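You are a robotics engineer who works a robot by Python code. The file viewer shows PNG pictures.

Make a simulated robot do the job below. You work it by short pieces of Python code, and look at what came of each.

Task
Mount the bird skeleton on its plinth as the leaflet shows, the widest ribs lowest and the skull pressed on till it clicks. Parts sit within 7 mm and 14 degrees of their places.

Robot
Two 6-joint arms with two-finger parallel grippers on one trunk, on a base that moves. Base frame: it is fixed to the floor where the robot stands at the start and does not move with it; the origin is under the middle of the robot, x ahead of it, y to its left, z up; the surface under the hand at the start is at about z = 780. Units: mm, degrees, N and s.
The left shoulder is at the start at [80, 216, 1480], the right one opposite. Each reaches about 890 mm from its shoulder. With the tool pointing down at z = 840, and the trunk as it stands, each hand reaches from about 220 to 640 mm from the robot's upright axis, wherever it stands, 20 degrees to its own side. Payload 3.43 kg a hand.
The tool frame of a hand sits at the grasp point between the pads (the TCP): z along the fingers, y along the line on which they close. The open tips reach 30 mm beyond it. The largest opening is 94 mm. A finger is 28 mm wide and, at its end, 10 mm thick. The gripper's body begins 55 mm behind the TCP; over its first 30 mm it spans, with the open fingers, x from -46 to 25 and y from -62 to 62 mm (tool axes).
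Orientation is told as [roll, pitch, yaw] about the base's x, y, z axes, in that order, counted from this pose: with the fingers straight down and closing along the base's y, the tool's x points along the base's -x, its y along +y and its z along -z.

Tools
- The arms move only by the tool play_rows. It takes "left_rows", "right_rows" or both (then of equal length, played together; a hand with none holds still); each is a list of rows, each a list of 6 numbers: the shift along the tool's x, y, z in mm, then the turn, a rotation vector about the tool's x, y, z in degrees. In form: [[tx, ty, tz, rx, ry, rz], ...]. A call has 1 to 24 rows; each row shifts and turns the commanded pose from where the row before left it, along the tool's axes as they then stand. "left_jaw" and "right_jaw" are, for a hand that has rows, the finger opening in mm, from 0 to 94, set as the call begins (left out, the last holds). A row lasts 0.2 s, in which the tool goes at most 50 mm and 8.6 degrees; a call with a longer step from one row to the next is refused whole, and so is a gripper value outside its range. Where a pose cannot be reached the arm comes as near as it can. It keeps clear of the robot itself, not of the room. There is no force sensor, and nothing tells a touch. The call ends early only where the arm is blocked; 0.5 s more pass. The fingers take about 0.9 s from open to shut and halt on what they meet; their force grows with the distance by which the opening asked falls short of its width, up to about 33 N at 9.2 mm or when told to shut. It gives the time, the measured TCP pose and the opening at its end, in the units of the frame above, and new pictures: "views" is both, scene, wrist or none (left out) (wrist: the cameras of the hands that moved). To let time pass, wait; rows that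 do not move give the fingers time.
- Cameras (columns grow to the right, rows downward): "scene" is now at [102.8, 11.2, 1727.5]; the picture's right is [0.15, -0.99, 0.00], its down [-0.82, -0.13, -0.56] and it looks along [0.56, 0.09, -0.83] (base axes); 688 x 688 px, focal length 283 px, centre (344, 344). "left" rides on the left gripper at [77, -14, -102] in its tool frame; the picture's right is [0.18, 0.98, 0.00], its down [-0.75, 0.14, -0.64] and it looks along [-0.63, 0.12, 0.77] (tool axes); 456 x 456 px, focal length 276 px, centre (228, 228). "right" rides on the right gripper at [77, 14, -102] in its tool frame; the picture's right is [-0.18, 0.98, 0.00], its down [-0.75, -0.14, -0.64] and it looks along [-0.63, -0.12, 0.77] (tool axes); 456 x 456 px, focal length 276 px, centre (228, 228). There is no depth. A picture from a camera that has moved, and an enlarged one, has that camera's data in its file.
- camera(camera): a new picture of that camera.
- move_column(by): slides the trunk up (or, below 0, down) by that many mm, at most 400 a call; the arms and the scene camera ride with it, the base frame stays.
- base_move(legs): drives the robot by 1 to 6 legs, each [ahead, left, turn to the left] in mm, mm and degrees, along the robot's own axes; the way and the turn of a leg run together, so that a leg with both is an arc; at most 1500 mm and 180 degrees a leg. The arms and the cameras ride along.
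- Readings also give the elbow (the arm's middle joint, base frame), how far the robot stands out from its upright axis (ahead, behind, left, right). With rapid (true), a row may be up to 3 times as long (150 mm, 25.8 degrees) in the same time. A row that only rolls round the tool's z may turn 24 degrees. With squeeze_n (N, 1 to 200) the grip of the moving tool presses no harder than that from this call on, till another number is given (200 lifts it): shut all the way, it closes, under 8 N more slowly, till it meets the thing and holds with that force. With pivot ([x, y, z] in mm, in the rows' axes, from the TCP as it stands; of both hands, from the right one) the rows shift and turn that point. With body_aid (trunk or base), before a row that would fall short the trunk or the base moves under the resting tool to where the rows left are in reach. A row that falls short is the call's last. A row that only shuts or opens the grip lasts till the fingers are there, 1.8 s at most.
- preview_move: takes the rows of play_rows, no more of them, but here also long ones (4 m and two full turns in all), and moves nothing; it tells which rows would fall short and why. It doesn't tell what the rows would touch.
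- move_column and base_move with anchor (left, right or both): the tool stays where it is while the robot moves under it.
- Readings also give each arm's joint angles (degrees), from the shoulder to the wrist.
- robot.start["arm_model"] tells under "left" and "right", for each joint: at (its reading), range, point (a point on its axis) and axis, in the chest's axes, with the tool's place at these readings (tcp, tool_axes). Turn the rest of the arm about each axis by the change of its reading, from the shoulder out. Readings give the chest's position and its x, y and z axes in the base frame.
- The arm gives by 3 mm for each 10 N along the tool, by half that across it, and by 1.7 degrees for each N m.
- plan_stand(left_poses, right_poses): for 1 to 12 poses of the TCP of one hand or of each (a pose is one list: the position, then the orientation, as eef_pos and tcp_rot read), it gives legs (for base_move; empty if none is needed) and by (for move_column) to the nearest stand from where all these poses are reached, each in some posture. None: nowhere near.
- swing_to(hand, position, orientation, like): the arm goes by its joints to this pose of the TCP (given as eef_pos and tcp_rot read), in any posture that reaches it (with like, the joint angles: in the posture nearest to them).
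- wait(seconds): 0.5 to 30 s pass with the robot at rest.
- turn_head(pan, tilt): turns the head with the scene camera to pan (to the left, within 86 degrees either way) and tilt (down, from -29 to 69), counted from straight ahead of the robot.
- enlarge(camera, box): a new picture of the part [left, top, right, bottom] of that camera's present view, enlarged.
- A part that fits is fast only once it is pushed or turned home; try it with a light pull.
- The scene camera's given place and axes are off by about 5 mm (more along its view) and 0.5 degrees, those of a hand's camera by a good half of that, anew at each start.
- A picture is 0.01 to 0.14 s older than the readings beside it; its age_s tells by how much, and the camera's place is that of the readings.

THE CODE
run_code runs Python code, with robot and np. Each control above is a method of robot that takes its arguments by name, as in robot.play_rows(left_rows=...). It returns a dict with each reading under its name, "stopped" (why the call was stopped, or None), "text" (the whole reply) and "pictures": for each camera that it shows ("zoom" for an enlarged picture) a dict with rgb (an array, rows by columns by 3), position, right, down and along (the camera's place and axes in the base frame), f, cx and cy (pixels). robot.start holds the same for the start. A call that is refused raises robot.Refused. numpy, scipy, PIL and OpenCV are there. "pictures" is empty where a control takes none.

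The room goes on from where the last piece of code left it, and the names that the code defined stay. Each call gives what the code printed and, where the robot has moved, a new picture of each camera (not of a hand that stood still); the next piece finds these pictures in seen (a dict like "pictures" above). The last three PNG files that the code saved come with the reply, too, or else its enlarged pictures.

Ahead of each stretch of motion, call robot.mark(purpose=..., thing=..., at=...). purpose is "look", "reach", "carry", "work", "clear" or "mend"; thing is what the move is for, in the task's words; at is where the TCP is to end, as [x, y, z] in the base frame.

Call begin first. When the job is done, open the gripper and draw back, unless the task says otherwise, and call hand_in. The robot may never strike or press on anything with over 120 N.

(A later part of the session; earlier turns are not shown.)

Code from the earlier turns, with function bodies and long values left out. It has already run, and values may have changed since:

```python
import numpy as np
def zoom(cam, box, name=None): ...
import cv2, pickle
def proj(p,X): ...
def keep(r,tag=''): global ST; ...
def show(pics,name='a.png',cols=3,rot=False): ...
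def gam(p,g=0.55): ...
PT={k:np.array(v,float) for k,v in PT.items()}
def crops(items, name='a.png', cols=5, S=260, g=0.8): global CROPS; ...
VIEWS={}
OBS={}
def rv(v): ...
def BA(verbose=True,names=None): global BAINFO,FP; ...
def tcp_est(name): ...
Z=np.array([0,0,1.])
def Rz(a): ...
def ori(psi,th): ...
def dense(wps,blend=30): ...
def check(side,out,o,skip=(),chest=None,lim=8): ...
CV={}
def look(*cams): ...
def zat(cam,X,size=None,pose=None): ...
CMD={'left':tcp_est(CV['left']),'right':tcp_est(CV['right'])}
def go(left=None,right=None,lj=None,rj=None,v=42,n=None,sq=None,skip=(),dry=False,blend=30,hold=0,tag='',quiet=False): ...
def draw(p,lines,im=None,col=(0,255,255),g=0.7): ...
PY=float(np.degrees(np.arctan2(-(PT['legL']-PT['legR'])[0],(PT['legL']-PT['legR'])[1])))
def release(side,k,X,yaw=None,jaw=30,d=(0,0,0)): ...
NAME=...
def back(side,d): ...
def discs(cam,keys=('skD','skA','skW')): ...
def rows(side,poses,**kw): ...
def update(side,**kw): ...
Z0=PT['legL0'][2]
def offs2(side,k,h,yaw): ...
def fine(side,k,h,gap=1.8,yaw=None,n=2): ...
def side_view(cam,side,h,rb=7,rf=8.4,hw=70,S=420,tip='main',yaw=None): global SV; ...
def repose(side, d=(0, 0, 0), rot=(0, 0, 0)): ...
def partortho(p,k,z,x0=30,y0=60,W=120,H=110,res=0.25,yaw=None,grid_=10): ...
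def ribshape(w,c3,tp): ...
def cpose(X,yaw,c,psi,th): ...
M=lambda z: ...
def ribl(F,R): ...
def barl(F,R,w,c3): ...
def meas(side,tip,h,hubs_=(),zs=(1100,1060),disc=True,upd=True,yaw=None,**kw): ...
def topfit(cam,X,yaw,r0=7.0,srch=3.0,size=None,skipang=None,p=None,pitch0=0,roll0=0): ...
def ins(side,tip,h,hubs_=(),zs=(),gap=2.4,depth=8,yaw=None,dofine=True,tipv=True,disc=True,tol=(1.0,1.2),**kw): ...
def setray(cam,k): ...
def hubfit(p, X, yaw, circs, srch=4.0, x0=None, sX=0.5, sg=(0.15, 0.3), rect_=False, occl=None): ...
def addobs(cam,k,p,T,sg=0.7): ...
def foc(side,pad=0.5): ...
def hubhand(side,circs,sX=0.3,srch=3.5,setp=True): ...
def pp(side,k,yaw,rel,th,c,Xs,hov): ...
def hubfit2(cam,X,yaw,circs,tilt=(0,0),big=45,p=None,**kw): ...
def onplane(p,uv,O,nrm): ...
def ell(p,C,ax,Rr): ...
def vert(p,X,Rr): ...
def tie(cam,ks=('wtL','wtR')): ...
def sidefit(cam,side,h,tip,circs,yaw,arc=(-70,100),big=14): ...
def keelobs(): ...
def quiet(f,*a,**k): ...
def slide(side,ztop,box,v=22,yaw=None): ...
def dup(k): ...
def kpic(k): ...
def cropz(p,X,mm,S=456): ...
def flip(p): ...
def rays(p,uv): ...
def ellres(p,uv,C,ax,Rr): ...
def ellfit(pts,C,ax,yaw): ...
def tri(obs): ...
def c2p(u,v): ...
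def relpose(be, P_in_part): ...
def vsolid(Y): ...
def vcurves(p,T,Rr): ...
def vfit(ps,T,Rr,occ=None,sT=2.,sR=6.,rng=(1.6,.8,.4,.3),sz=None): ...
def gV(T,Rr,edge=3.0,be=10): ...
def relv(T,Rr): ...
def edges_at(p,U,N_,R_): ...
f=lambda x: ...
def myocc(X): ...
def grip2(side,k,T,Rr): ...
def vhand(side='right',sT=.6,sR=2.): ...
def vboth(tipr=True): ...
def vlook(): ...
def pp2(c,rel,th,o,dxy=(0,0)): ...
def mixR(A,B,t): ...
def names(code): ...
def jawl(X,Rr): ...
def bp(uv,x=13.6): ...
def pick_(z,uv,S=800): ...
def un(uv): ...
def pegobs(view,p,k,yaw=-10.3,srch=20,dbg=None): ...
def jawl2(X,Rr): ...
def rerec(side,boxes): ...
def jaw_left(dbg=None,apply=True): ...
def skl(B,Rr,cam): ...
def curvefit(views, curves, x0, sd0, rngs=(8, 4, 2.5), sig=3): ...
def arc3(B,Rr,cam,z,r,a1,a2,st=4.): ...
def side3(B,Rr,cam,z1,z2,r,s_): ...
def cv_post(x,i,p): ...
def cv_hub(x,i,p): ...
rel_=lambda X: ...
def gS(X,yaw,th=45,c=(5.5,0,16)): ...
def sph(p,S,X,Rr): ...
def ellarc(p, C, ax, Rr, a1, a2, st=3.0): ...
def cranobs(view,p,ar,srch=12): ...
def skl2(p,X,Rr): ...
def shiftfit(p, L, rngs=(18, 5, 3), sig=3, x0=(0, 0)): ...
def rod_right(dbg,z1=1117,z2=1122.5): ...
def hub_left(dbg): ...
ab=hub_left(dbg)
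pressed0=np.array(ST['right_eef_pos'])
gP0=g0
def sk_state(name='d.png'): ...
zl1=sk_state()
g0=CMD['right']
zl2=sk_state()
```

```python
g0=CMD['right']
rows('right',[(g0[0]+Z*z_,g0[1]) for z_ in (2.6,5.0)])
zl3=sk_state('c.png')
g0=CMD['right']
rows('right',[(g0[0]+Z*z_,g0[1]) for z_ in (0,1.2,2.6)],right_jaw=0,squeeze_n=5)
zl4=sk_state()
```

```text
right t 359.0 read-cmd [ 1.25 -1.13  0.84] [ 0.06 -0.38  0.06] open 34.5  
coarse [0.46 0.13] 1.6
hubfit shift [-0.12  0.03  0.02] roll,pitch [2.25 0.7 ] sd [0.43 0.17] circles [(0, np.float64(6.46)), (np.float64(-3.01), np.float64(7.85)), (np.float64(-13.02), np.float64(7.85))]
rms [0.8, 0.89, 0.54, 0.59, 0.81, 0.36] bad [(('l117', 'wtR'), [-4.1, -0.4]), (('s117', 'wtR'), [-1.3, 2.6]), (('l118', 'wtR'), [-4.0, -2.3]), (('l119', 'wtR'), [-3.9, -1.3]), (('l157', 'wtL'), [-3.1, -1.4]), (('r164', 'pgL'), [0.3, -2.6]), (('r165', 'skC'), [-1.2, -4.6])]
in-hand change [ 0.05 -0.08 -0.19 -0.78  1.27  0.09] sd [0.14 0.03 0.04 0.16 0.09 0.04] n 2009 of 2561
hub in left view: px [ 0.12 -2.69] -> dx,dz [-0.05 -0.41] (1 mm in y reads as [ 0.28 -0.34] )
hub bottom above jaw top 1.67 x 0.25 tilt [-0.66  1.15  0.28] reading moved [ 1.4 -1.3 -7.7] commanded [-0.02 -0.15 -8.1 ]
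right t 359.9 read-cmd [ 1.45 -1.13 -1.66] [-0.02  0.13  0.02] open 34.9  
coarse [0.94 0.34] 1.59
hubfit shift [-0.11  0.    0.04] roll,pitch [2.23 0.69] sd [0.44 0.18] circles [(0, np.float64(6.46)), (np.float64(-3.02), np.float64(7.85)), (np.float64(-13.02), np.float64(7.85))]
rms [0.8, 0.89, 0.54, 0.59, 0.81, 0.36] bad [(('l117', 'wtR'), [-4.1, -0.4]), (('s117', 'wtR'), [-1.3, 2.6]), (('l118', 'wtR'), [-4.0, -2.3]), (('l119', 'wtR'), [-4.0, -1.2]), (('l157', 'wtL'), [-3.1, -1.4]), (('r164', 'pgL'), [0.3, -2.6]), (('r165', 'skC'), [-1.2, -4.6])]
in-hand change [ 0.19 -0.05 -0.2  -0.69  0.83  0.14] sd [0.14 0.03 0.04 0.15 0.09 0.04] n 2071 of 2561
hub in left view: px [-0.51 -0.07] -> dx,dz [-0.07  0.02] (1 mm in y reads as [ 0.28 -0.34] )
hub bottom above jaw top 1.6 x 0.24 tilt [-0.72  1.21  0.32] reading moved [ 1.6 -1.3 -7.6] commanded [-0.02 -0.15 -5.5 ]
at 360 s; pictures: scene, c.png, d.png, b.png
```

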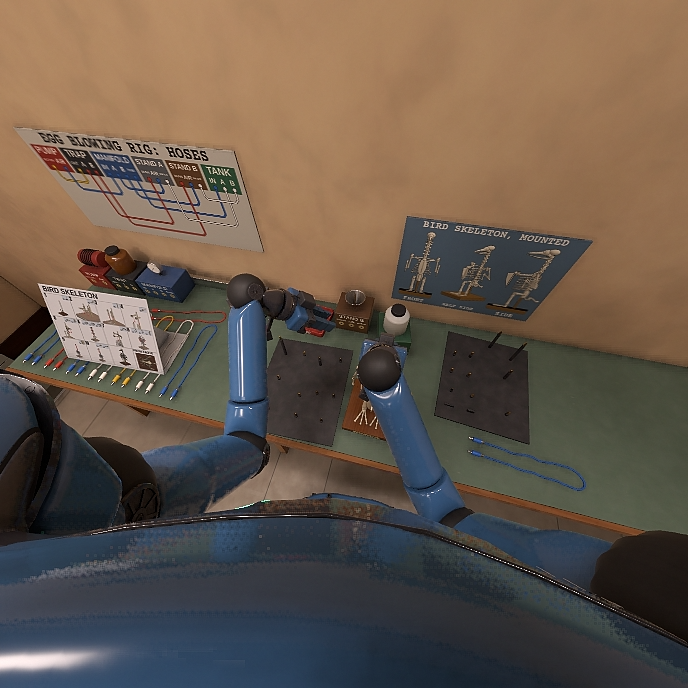

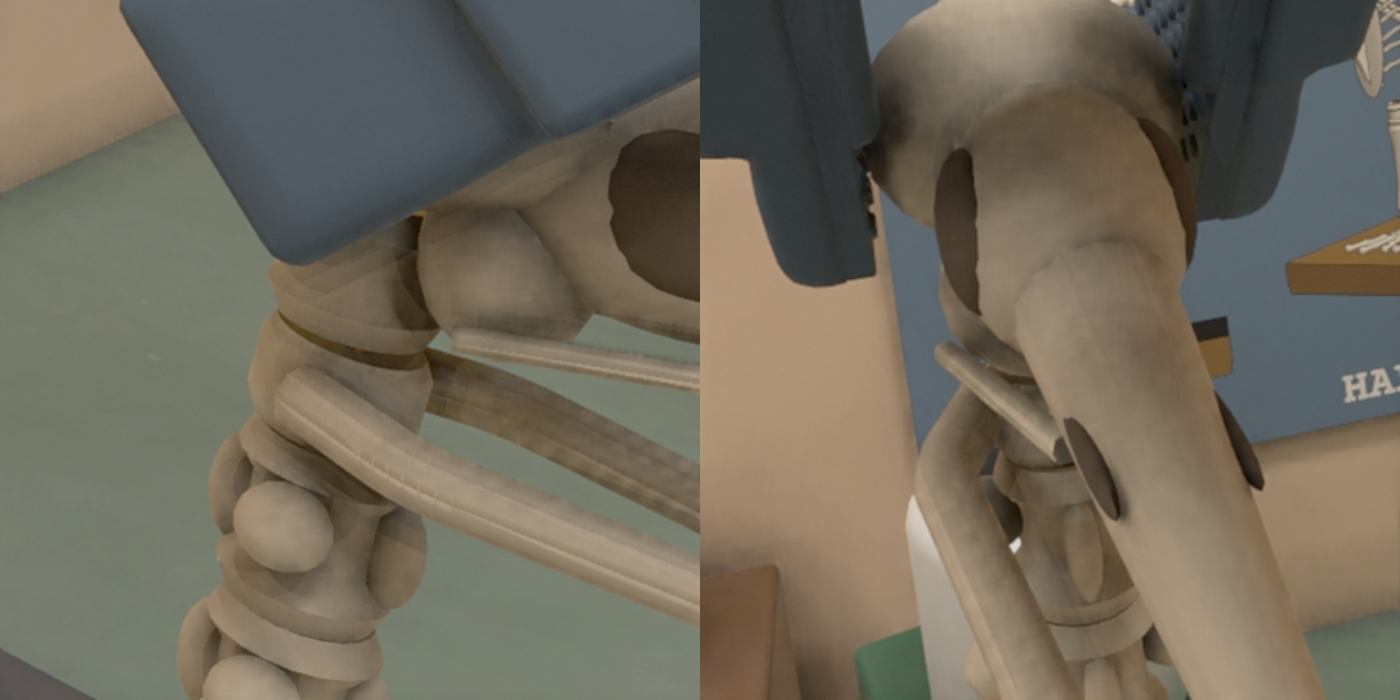

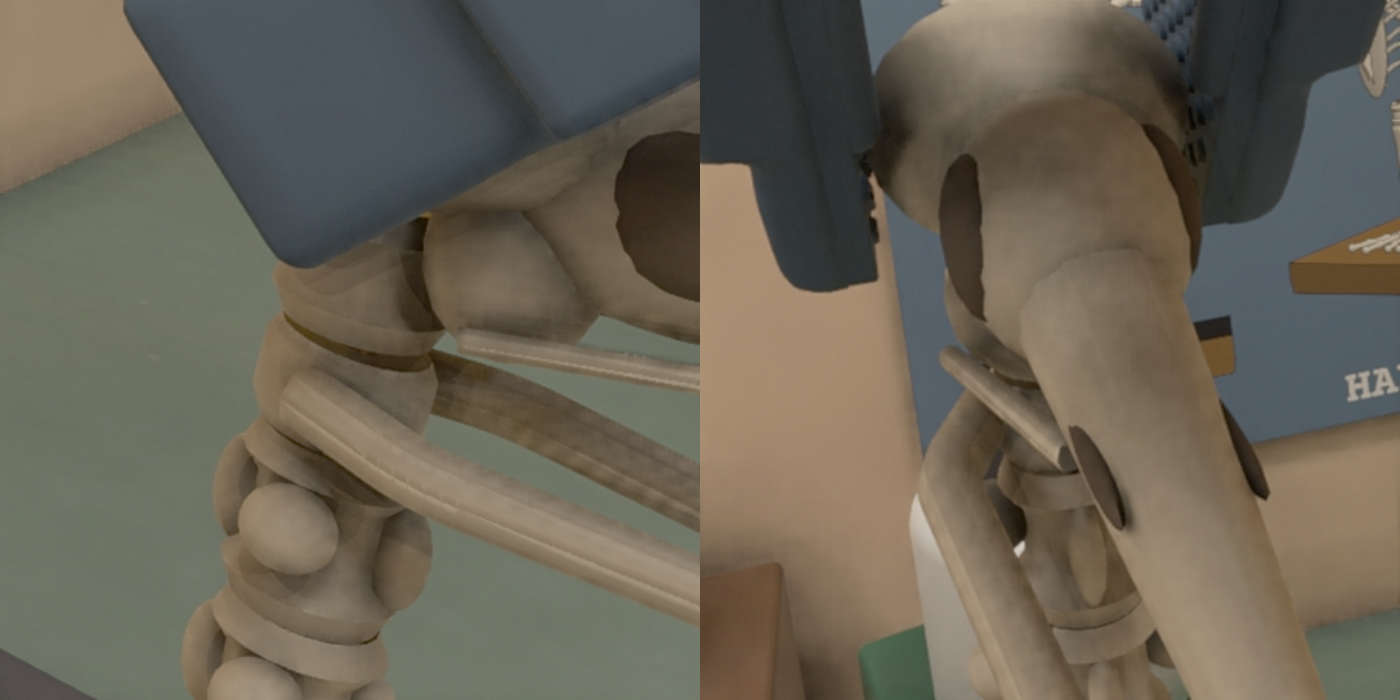

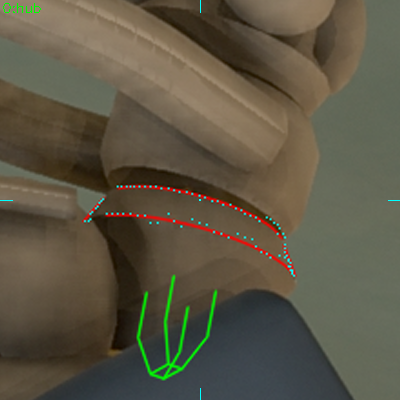

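```python
def tomap(p,ref):
    # resample zoom p into the pixel grid of zoom ref (same, resting camera)
    Mx=np.array([[p['f']/ref['f'],0,p['cx']-0.5-(ref['cx']-0.5)*p['f']/ref['f']],[0,p['f']/ref['f'],p['cy']-0.5-(ref['cy']-0.5)*p['f']/ref['f']]])
    return cv2.warpAffine(np.ascontiguousarray(p['rgb']),Mx,(456,456),flags=cv2.INTER_CUBIC|cv2.WARP_INVERSE_MAP)
def hp_(im):
    g=np.log(im.astype(np.float32).mean(2)+10); return cv2.GaussianBlur(g,(0,0),1.2)-cv2.GaussianBlur(g,(0,0),6)
def match(A,B,box,r=14):
    x0,y0,x1,y1=box; T=A[y0:y1,x0:x1]; S=B[y0-r:y1+r,x0-r:x1+r]; c=cv2.matchTemplate(S,T,cv2.TM_CCOEFF_NORMED); j,i=np.unravel_index(c.argmax(),c.shape)
    f_=lambda a,b,c_:(a-c_)/(2*(a-2*b+c_)); return np.array([i-r+f_(*c[j,i-1:i+2]),j-r+f_(*c[j-1:j+2,i])]),c.max()
IM=[hp_(tomap(z_,zl1)) for z_ in (zl1,zl2,zl3,zl4)]
REG={'neck':(180,20,330,140),'jawhub':(215,175,300,215),'jawbar':(20,50,150,160),'skhub':(178,224,285,275),'quadr':(60,200,175,300),'eye':(16,250,70,375),'finger':(200,278,330,340)}
Jm=np.array([proj(zl1,M(Z0+312)+v_)-proj(zl1,M(Z0+312)) for v_ in (Rz(PY)[:,0],Z)]).T
for nm,bx in REG.items(): print(nm,[np.linalg.solve(Jm,match(IM[0],IM[i],bx)[0]).round(2).tolist() for i in (1,2,3)])
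show([gam(tomap(z_,zl1),.55) for z_ in (zl1,zl2,zl3,zl4)],'d.png',cols=2,rot=True)
```

```text
neck [[0.35, 0.11], [-0.54, 0.44], [-1.0, 0.45]]
jawhub [[0.26, 0.11], [-0.63, 0.41], [-1.1, 0.45]]
jawbar [[-0.88, 0.03], [-1.04, 0.46], [-1.15, 0.48]]
skhub [[0.39, 0.09], [-0.47, 0.49], [-0.97, 0.56]]
quadr [[0.37, 0.1], [-0.42, 0.59], [-0.92, 0.64]]
eye [[0.37, 0.11], [-0.27, 0.94], [-0.85, 0.98]]
finger [[0.43, 0.23], [-0.06, 0.66], [-0.62, 0.49]]
at 360 s; pictures: d.png
```

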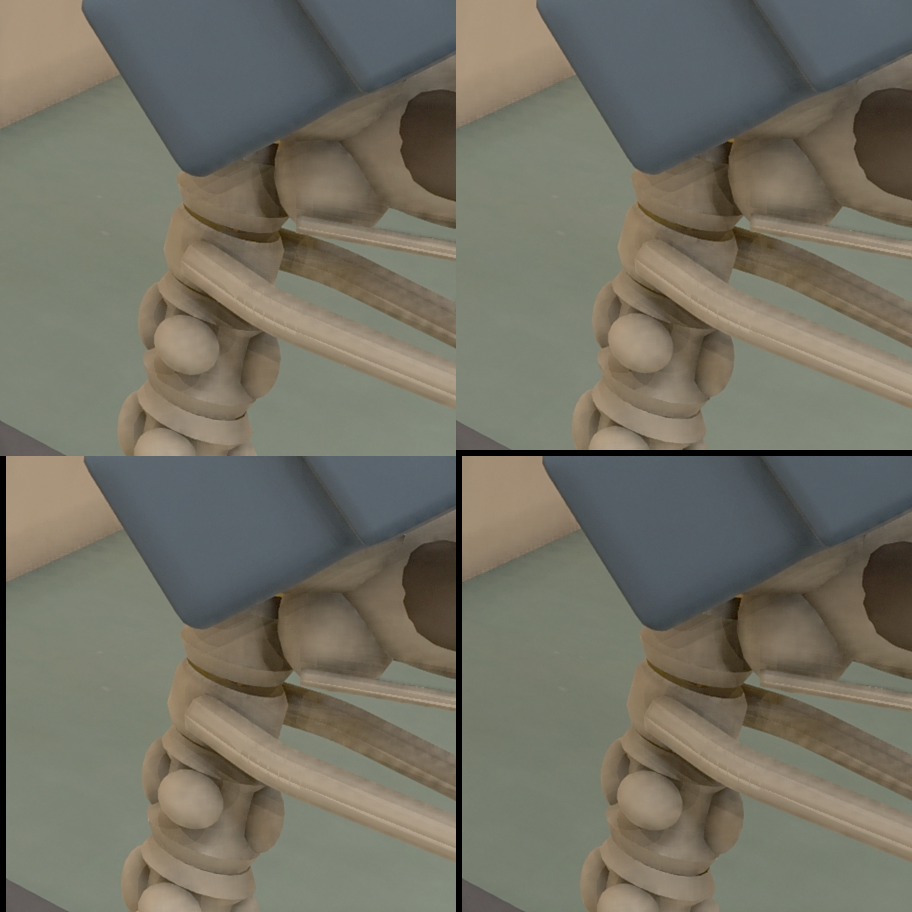

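```python
r_before=np.array(ST['right_eef_pos'])
release('right','skH',M(Z0+311.6+15),jaw=48)
print('hand sprang',np.array(ST['right_eef_pos'])-r_before, ST['right_tcp_rot'])
look('left','right'); zl5=zat('left',M(Z0+310),size=76); IM.append(hp_(tomap(zl5,zl1)))
for nm,bx in REG.items():
    try: print(nm,[np.linalg.solve(Jm,match(IM[0],IM[i],bx)[0]).round(2).tolist() for i in (3,4)])
    except Exception as ex: print(nm,'-')
zr=zat('right',M(Z0+312),size=170)
show([cv2.resize(gam(zl5,.6),(700,700)),cv2.resize(gam(zr,.7),(700,700))],'d.png',rot=True)
```

```text
released 360.7 47.7
hand sprang [-1.2  1.   1.2] [0.7, -45.1, -7.6]
neck [[-1.0, 0.45], [-0.82, 0.19]]
jawhub [[-1.1, 0.45], [-0.86, 0.21]]
jawbar [[-1.15, 0.48], [-0.59, 0.25]]
skhub [[-0.97, 0.56], [-0.77, 0.33]]
quadr [[-0.92, 0.64], [-0.71, 0.43]]
eye [[-0.85, 0.98], [-0.61, 0.72]]
finger -
at 361 s; pictures: scene, right, d.png
```

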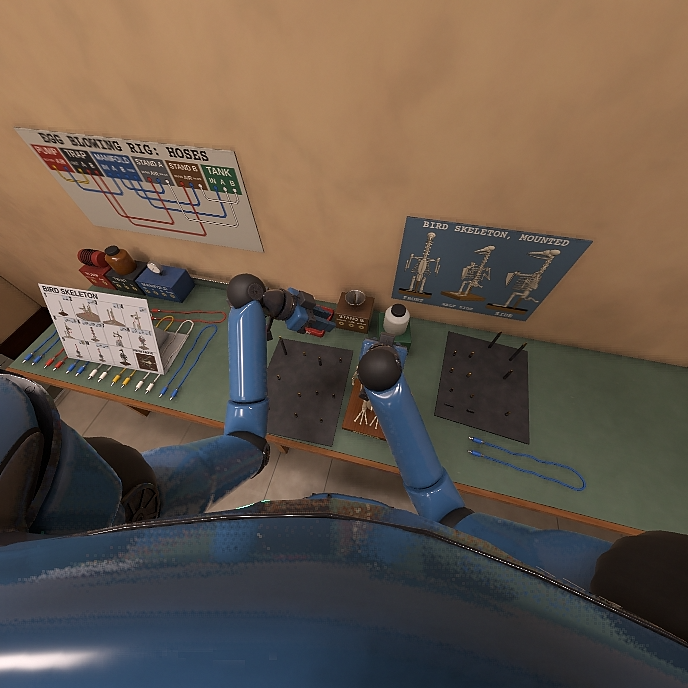

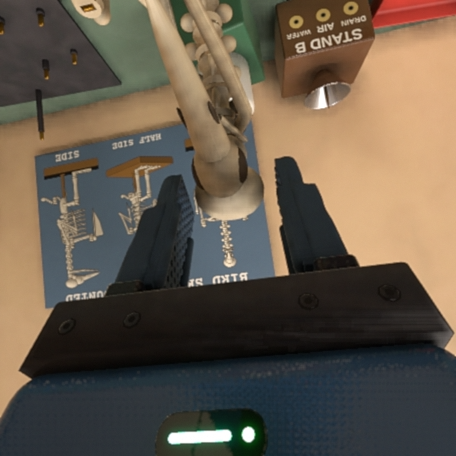

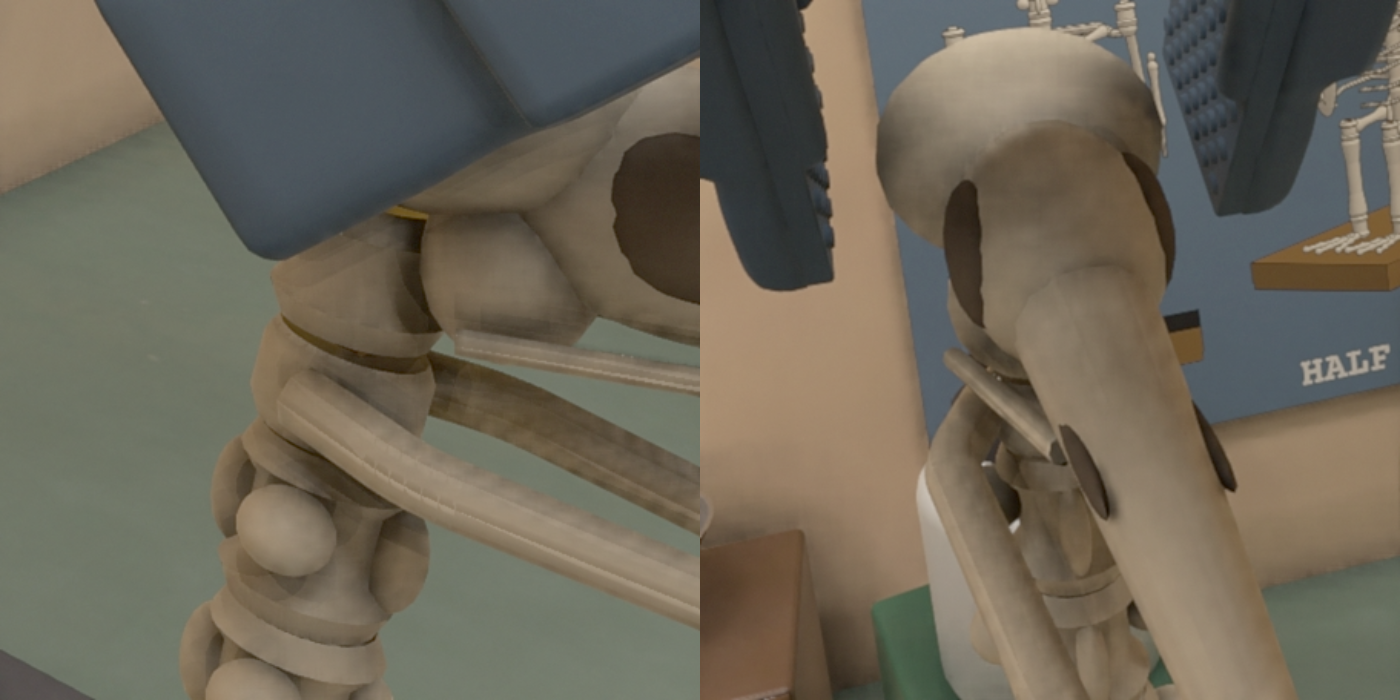

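```python
g0=CMD['right']; b1=back('right',45); fin=(np.array([540,-50,1190.]),ori(0,45))
robot.mark(purpose='clear',thing=NAME['skull'],at=fin[0].tolist())
go(right=[(b1[0]+Z*6,b1[1],18),fin],v=36)
look('scene','left','right')
zs1=zat('scene',M(Z0+170)+Rz(PY)@[-35,0,0],size=115); zs2=zat('scene',M(Z0+310)+Rz(PY)@[-35,0,0],size=60)
show([gam(zs1,.75),gam(zs2,.75)],'d.png')
zl6=zat('left',M(Z0+316),size=76); zl7=zoom('left',[0,0,230,230])
show([cv2.resize(gam(zl6,.6),(750,750)),cv2.resize(gam(zl7,.7),(750,750))],'c.png',rot=True)
```

```text
right joint margin -2.5 (array([  5., -17.,   0., 150.,   3., -88.,  -4.]), 0.98) {'tipA': (6.7, 'skH', 0.0), 'tipB': (5.9, 'skH', 0.03), 'fingB': (7.5, 'skH', 0.0)}
rows 10 {'right': (254, array([ 5. , 33.2, 21.5,  0.8,  0. ,  0.8]))} right hand would fall short: row 8, 9 (row 8: joint 3 at its end (1 is at the shoulder); short by 32.0 mm and 1.0 degrees; no clear posture reaches the last pose from here; it does with the base 0.0 mm ahead and 100.0 to the left; it does with the tool turned by [0.0, 15.0, 0.0] degrees about the base axes; with body_aid the robot looks for a place from which the rows are in reach)
Traceback (most recent call last):
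  File "code269", line 3, in <module>
    go(right=[(b1[0]+Z*6,b1[1],18),fin],v=36)
    ~~^^^^^^^^^^^^^^^^^^^^^^^^^^^^^^^^^^^^^^^
  File "code30", line 20, in go
    raise Exception('not moved')
Exception: not moved
at 361 s; pictures: scene
```

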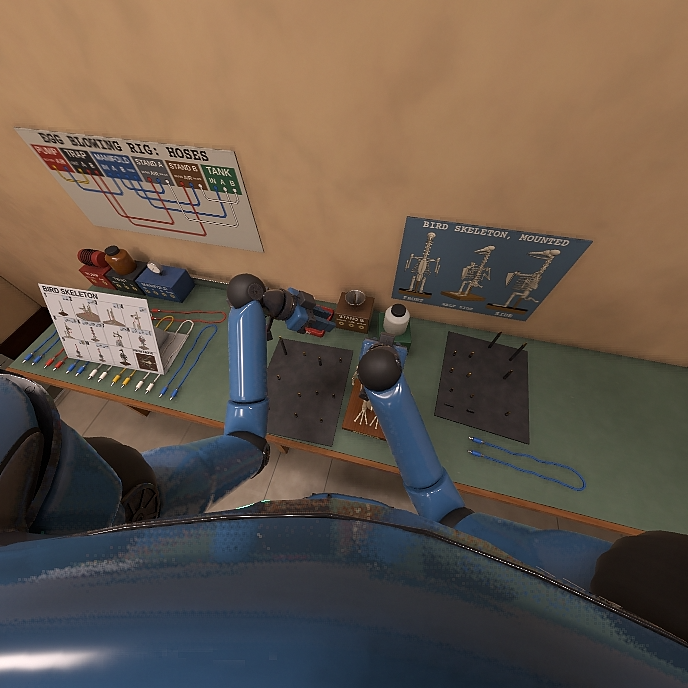

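```python
b1=back('right',45); fin=(np.array([610,-60,1175.]),ori(10,45))
robot.mark(purpose='clear',thing=NAME['skull'],at=fin[0].tolist())
Wf=[(b1[0]+Z*10,b1[1],15),fin]
assert check('right',dense([CMD['right']]+Wf)[0],48)>4
go(right=Wf,v=34)
look('scene','left','right')
zs1=zat('scene',M(Z0+170)+Rz(PY)@[-35,0,0],size=115); zs2=zat('scene',M(Z0+310)+Rz(PY)@[-35,0,0],size=60)
show([gam(zs1,.75),gam(zs2,.75)],'d.png')
zl6=zat('left',M(Z0+316),size=76); zl7=zoom('left',[0,0,230,230])
show([cv2.resize(gam(zl6,.6),(750,750)),cv2.resize(gam(zl7,.7),(750,750))],'c.png',rot=True)
```

```text
right joint margin 7.4  {'tipA': (6.7, 'skH', 0.0), 'tipB': (5.9, 'skH', 0.03), 'fingB': (7.5, 'skH', 0.0)}
right joint margin 7.4  {'tipA': (6.7, 'skH', 0.0), 'tipB': (5.9, 'skH', 0.03), 'fingB': (7.5, 'skH', 0.0)}
right t 363.3 read-cmd [ 0.9 -0.3  0.5] [ 0.14  0.02 -0.06] open 47.7 chest z 1504.7
at 363 s; pictures: scene, right, d.png, c.png
```

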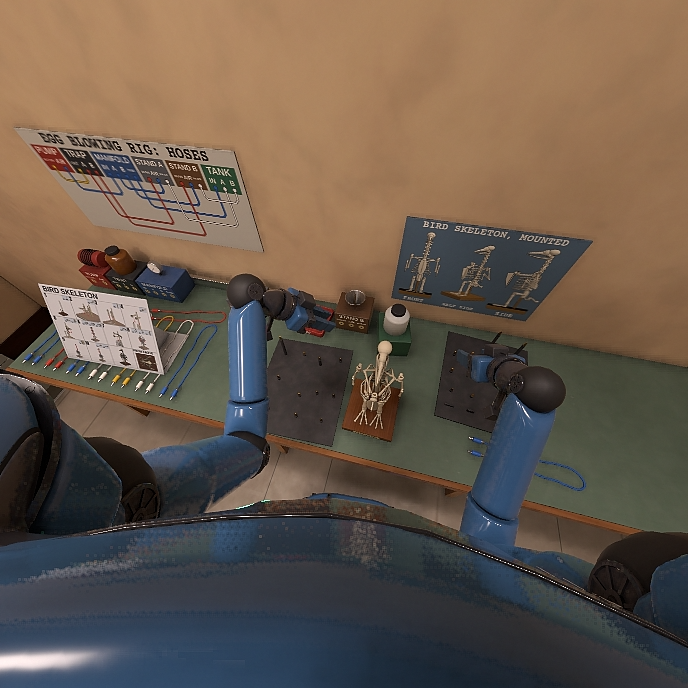

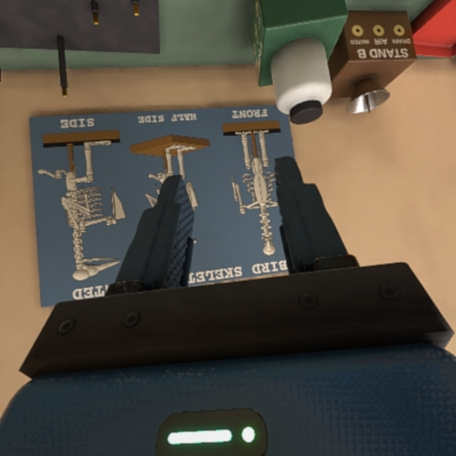

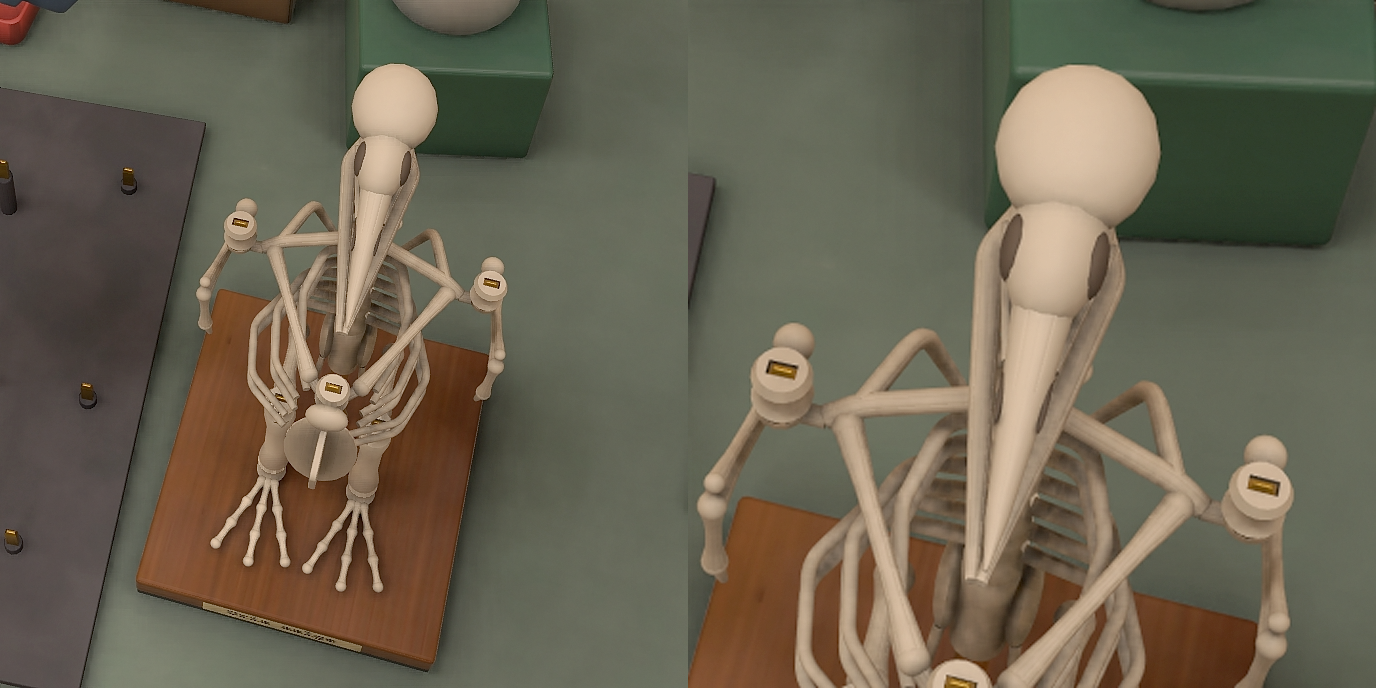

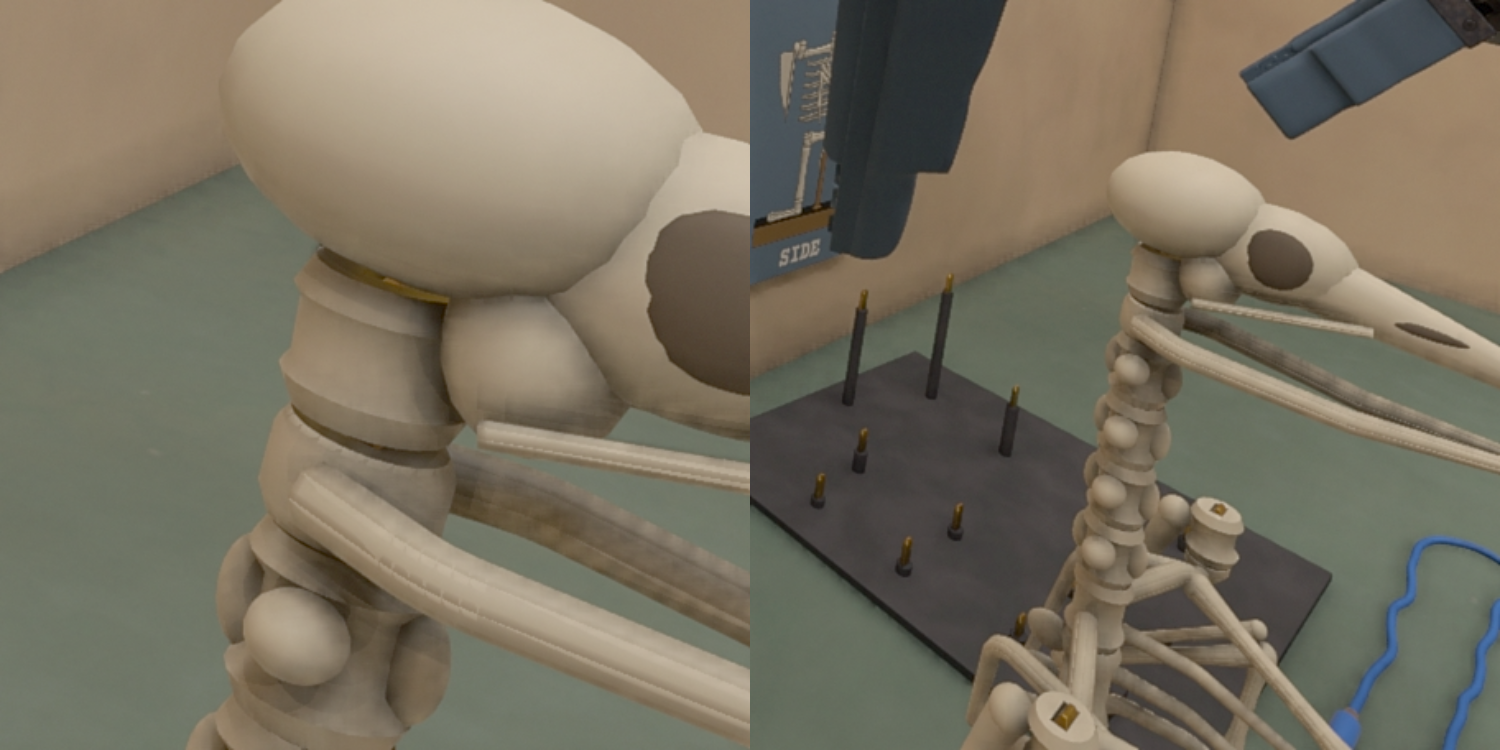

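```python
tie('scene'); discs('scene'); tie('left'); BA(False)
X=M(Z0+311.4+15); Rp=Rz(PY)@rv([0,1,0])
p1=zat('scene',X+Rz(PY)@[-40,0,0],size=50); p2=zat('left',X+Rz(PY)@[-25,0,-5],size=150)
L1=skl2(p1,X,Rp)+jawl2(M(Z0+310.5),Rz(PY)@rv([0,-2,0]))[3:]; L2=skl2(p2,X,Rp)+jawl2(M(Z0+310.5),Rz(PY)@rv([0,-2,0]))[3:]
m1=zoom('scene',[255,325,365,455]); m2=zoom('scene',[425,325,540,450])
show([draw(p1,L1),cv2.resize(draw(p2,L2),(688,688))[::-1,::-1],gam(m1,.7),gam(m2,.7)],'d.png',cols=2)
print(ST['left_eef_pos'],ST['right_eef_pos'],ST['left_opening'],ST['right_opening'],PT['main'])
```

```text
coarse [-0.07  1.  ] 1.43
hubfit shift [-0.01 -0.02 -0.02] roll,pitch [-2.17  1.  ] sd [0.51 0.7 ] circles [(0, np.float64(6.43)), (np.float64(-2.99), np.float64(7.83)), (np.float64(-13.0), np.float64(7.83))]
coarse [0.09 0.03] 1.52
hubfit shift [-0.01  0.05  0.02] roll,pitch [1.85 1.19] sd [0.5  0.67] circles [(0, np.float64(6.43)), (np.float64(-2.99), np.float64(7.83)), (np.float64(-13.0), np.float64(7.84))]
discs ['skD', 'skA', 'skW']
coarse [0.75 0.07] 1.8
hubfit shift [-0.14  0.01  0.06] roll,pitch [2.37 0.63] sd [0.44 0.18] circles [(0, np.float64(6.46)), (np.float64(-3.02), np.float64(7.85)), (np.float64(-13.02), np.float64(7.86))]
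rms [0.79, 0.88, 0.54, 0.6, 0.81, 0.36] bad [(('l117', 'wtR'), [-4.2, -0.4]), (('s117', 'wtR'), [-1.3, 2.6]), (('l118', 'wtR'), [-4.1, -2.3]), (('l119', 'wtR'), [-4.0, -1.3]), (('l157', 'wtL'), [-3.1, -1.4]), (('r164', 'pgL'), [0.3, -2.6]), (('r165', 'skC'), [-1.2, -4.6])]
[662.4, 317.0, 1188.0] [610.9, -60.3, 1175.5] 27.7 47.7 [ 629.21  150.75 1130.77]
at 363 s; pictures: d.png
```

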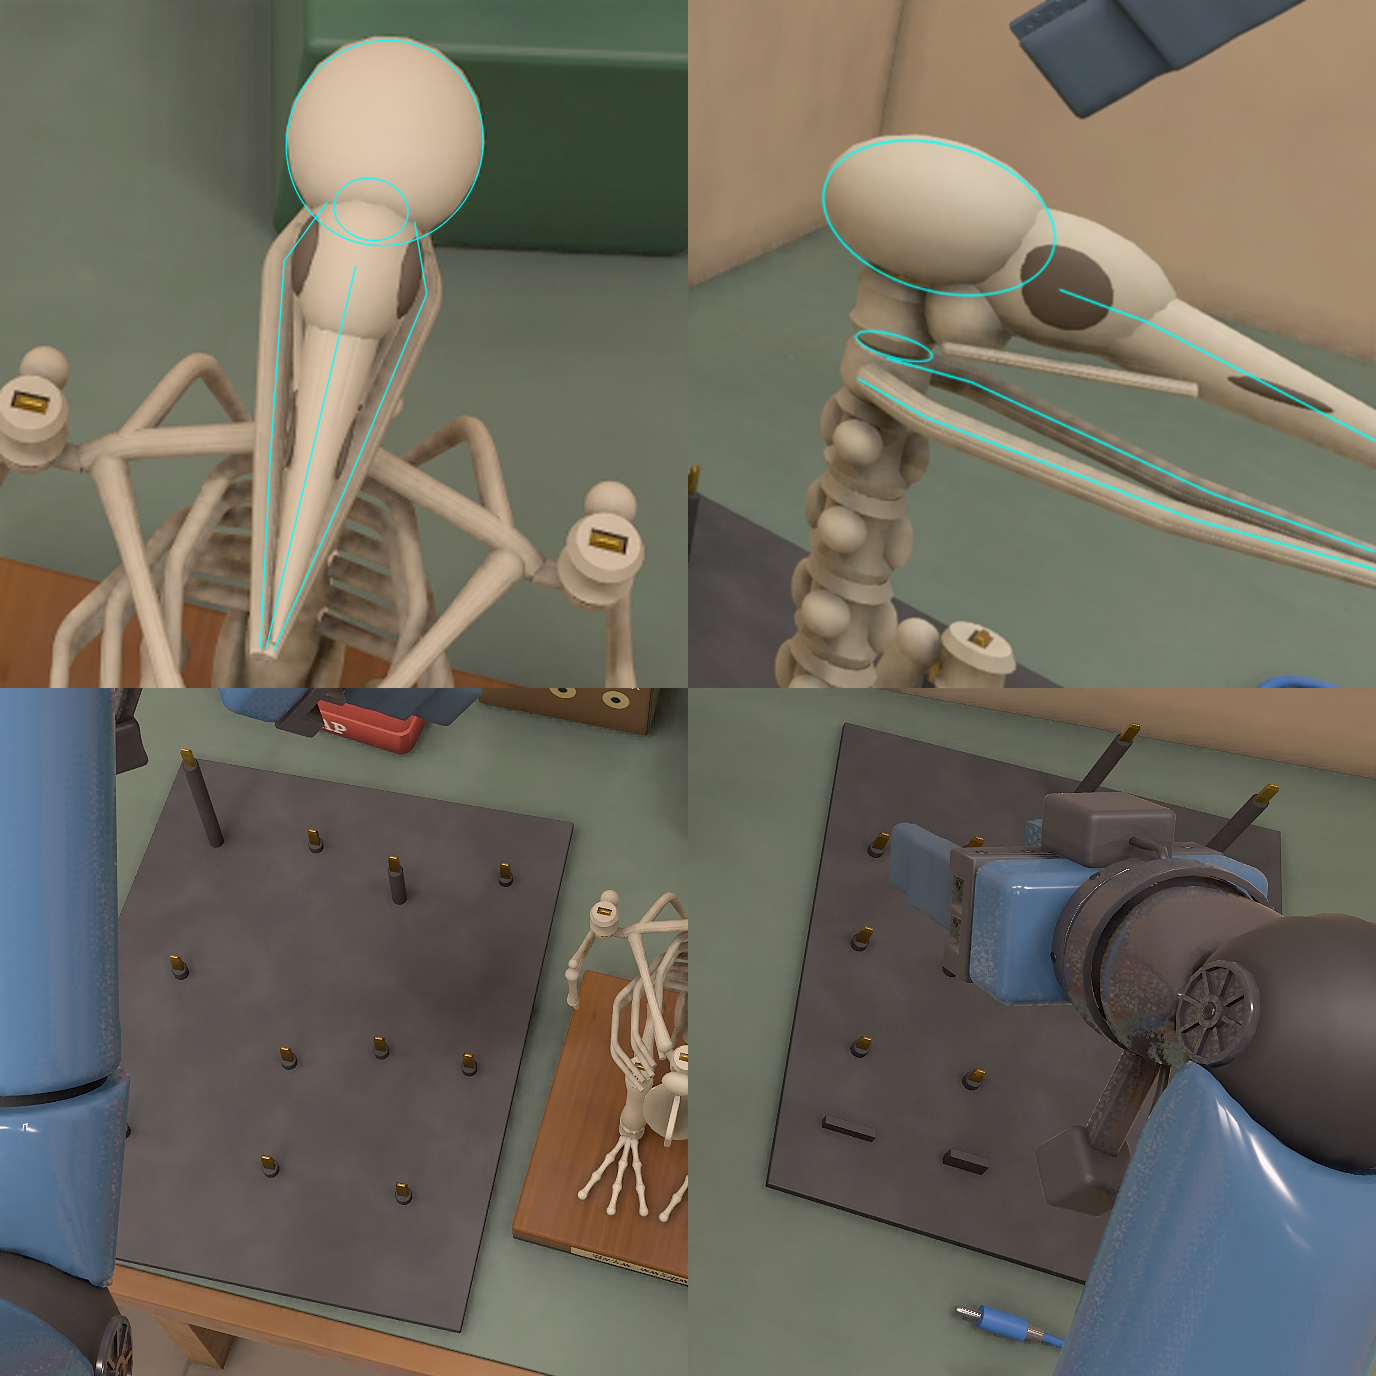

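Request:
hand_in()

```text
Handed in.
```

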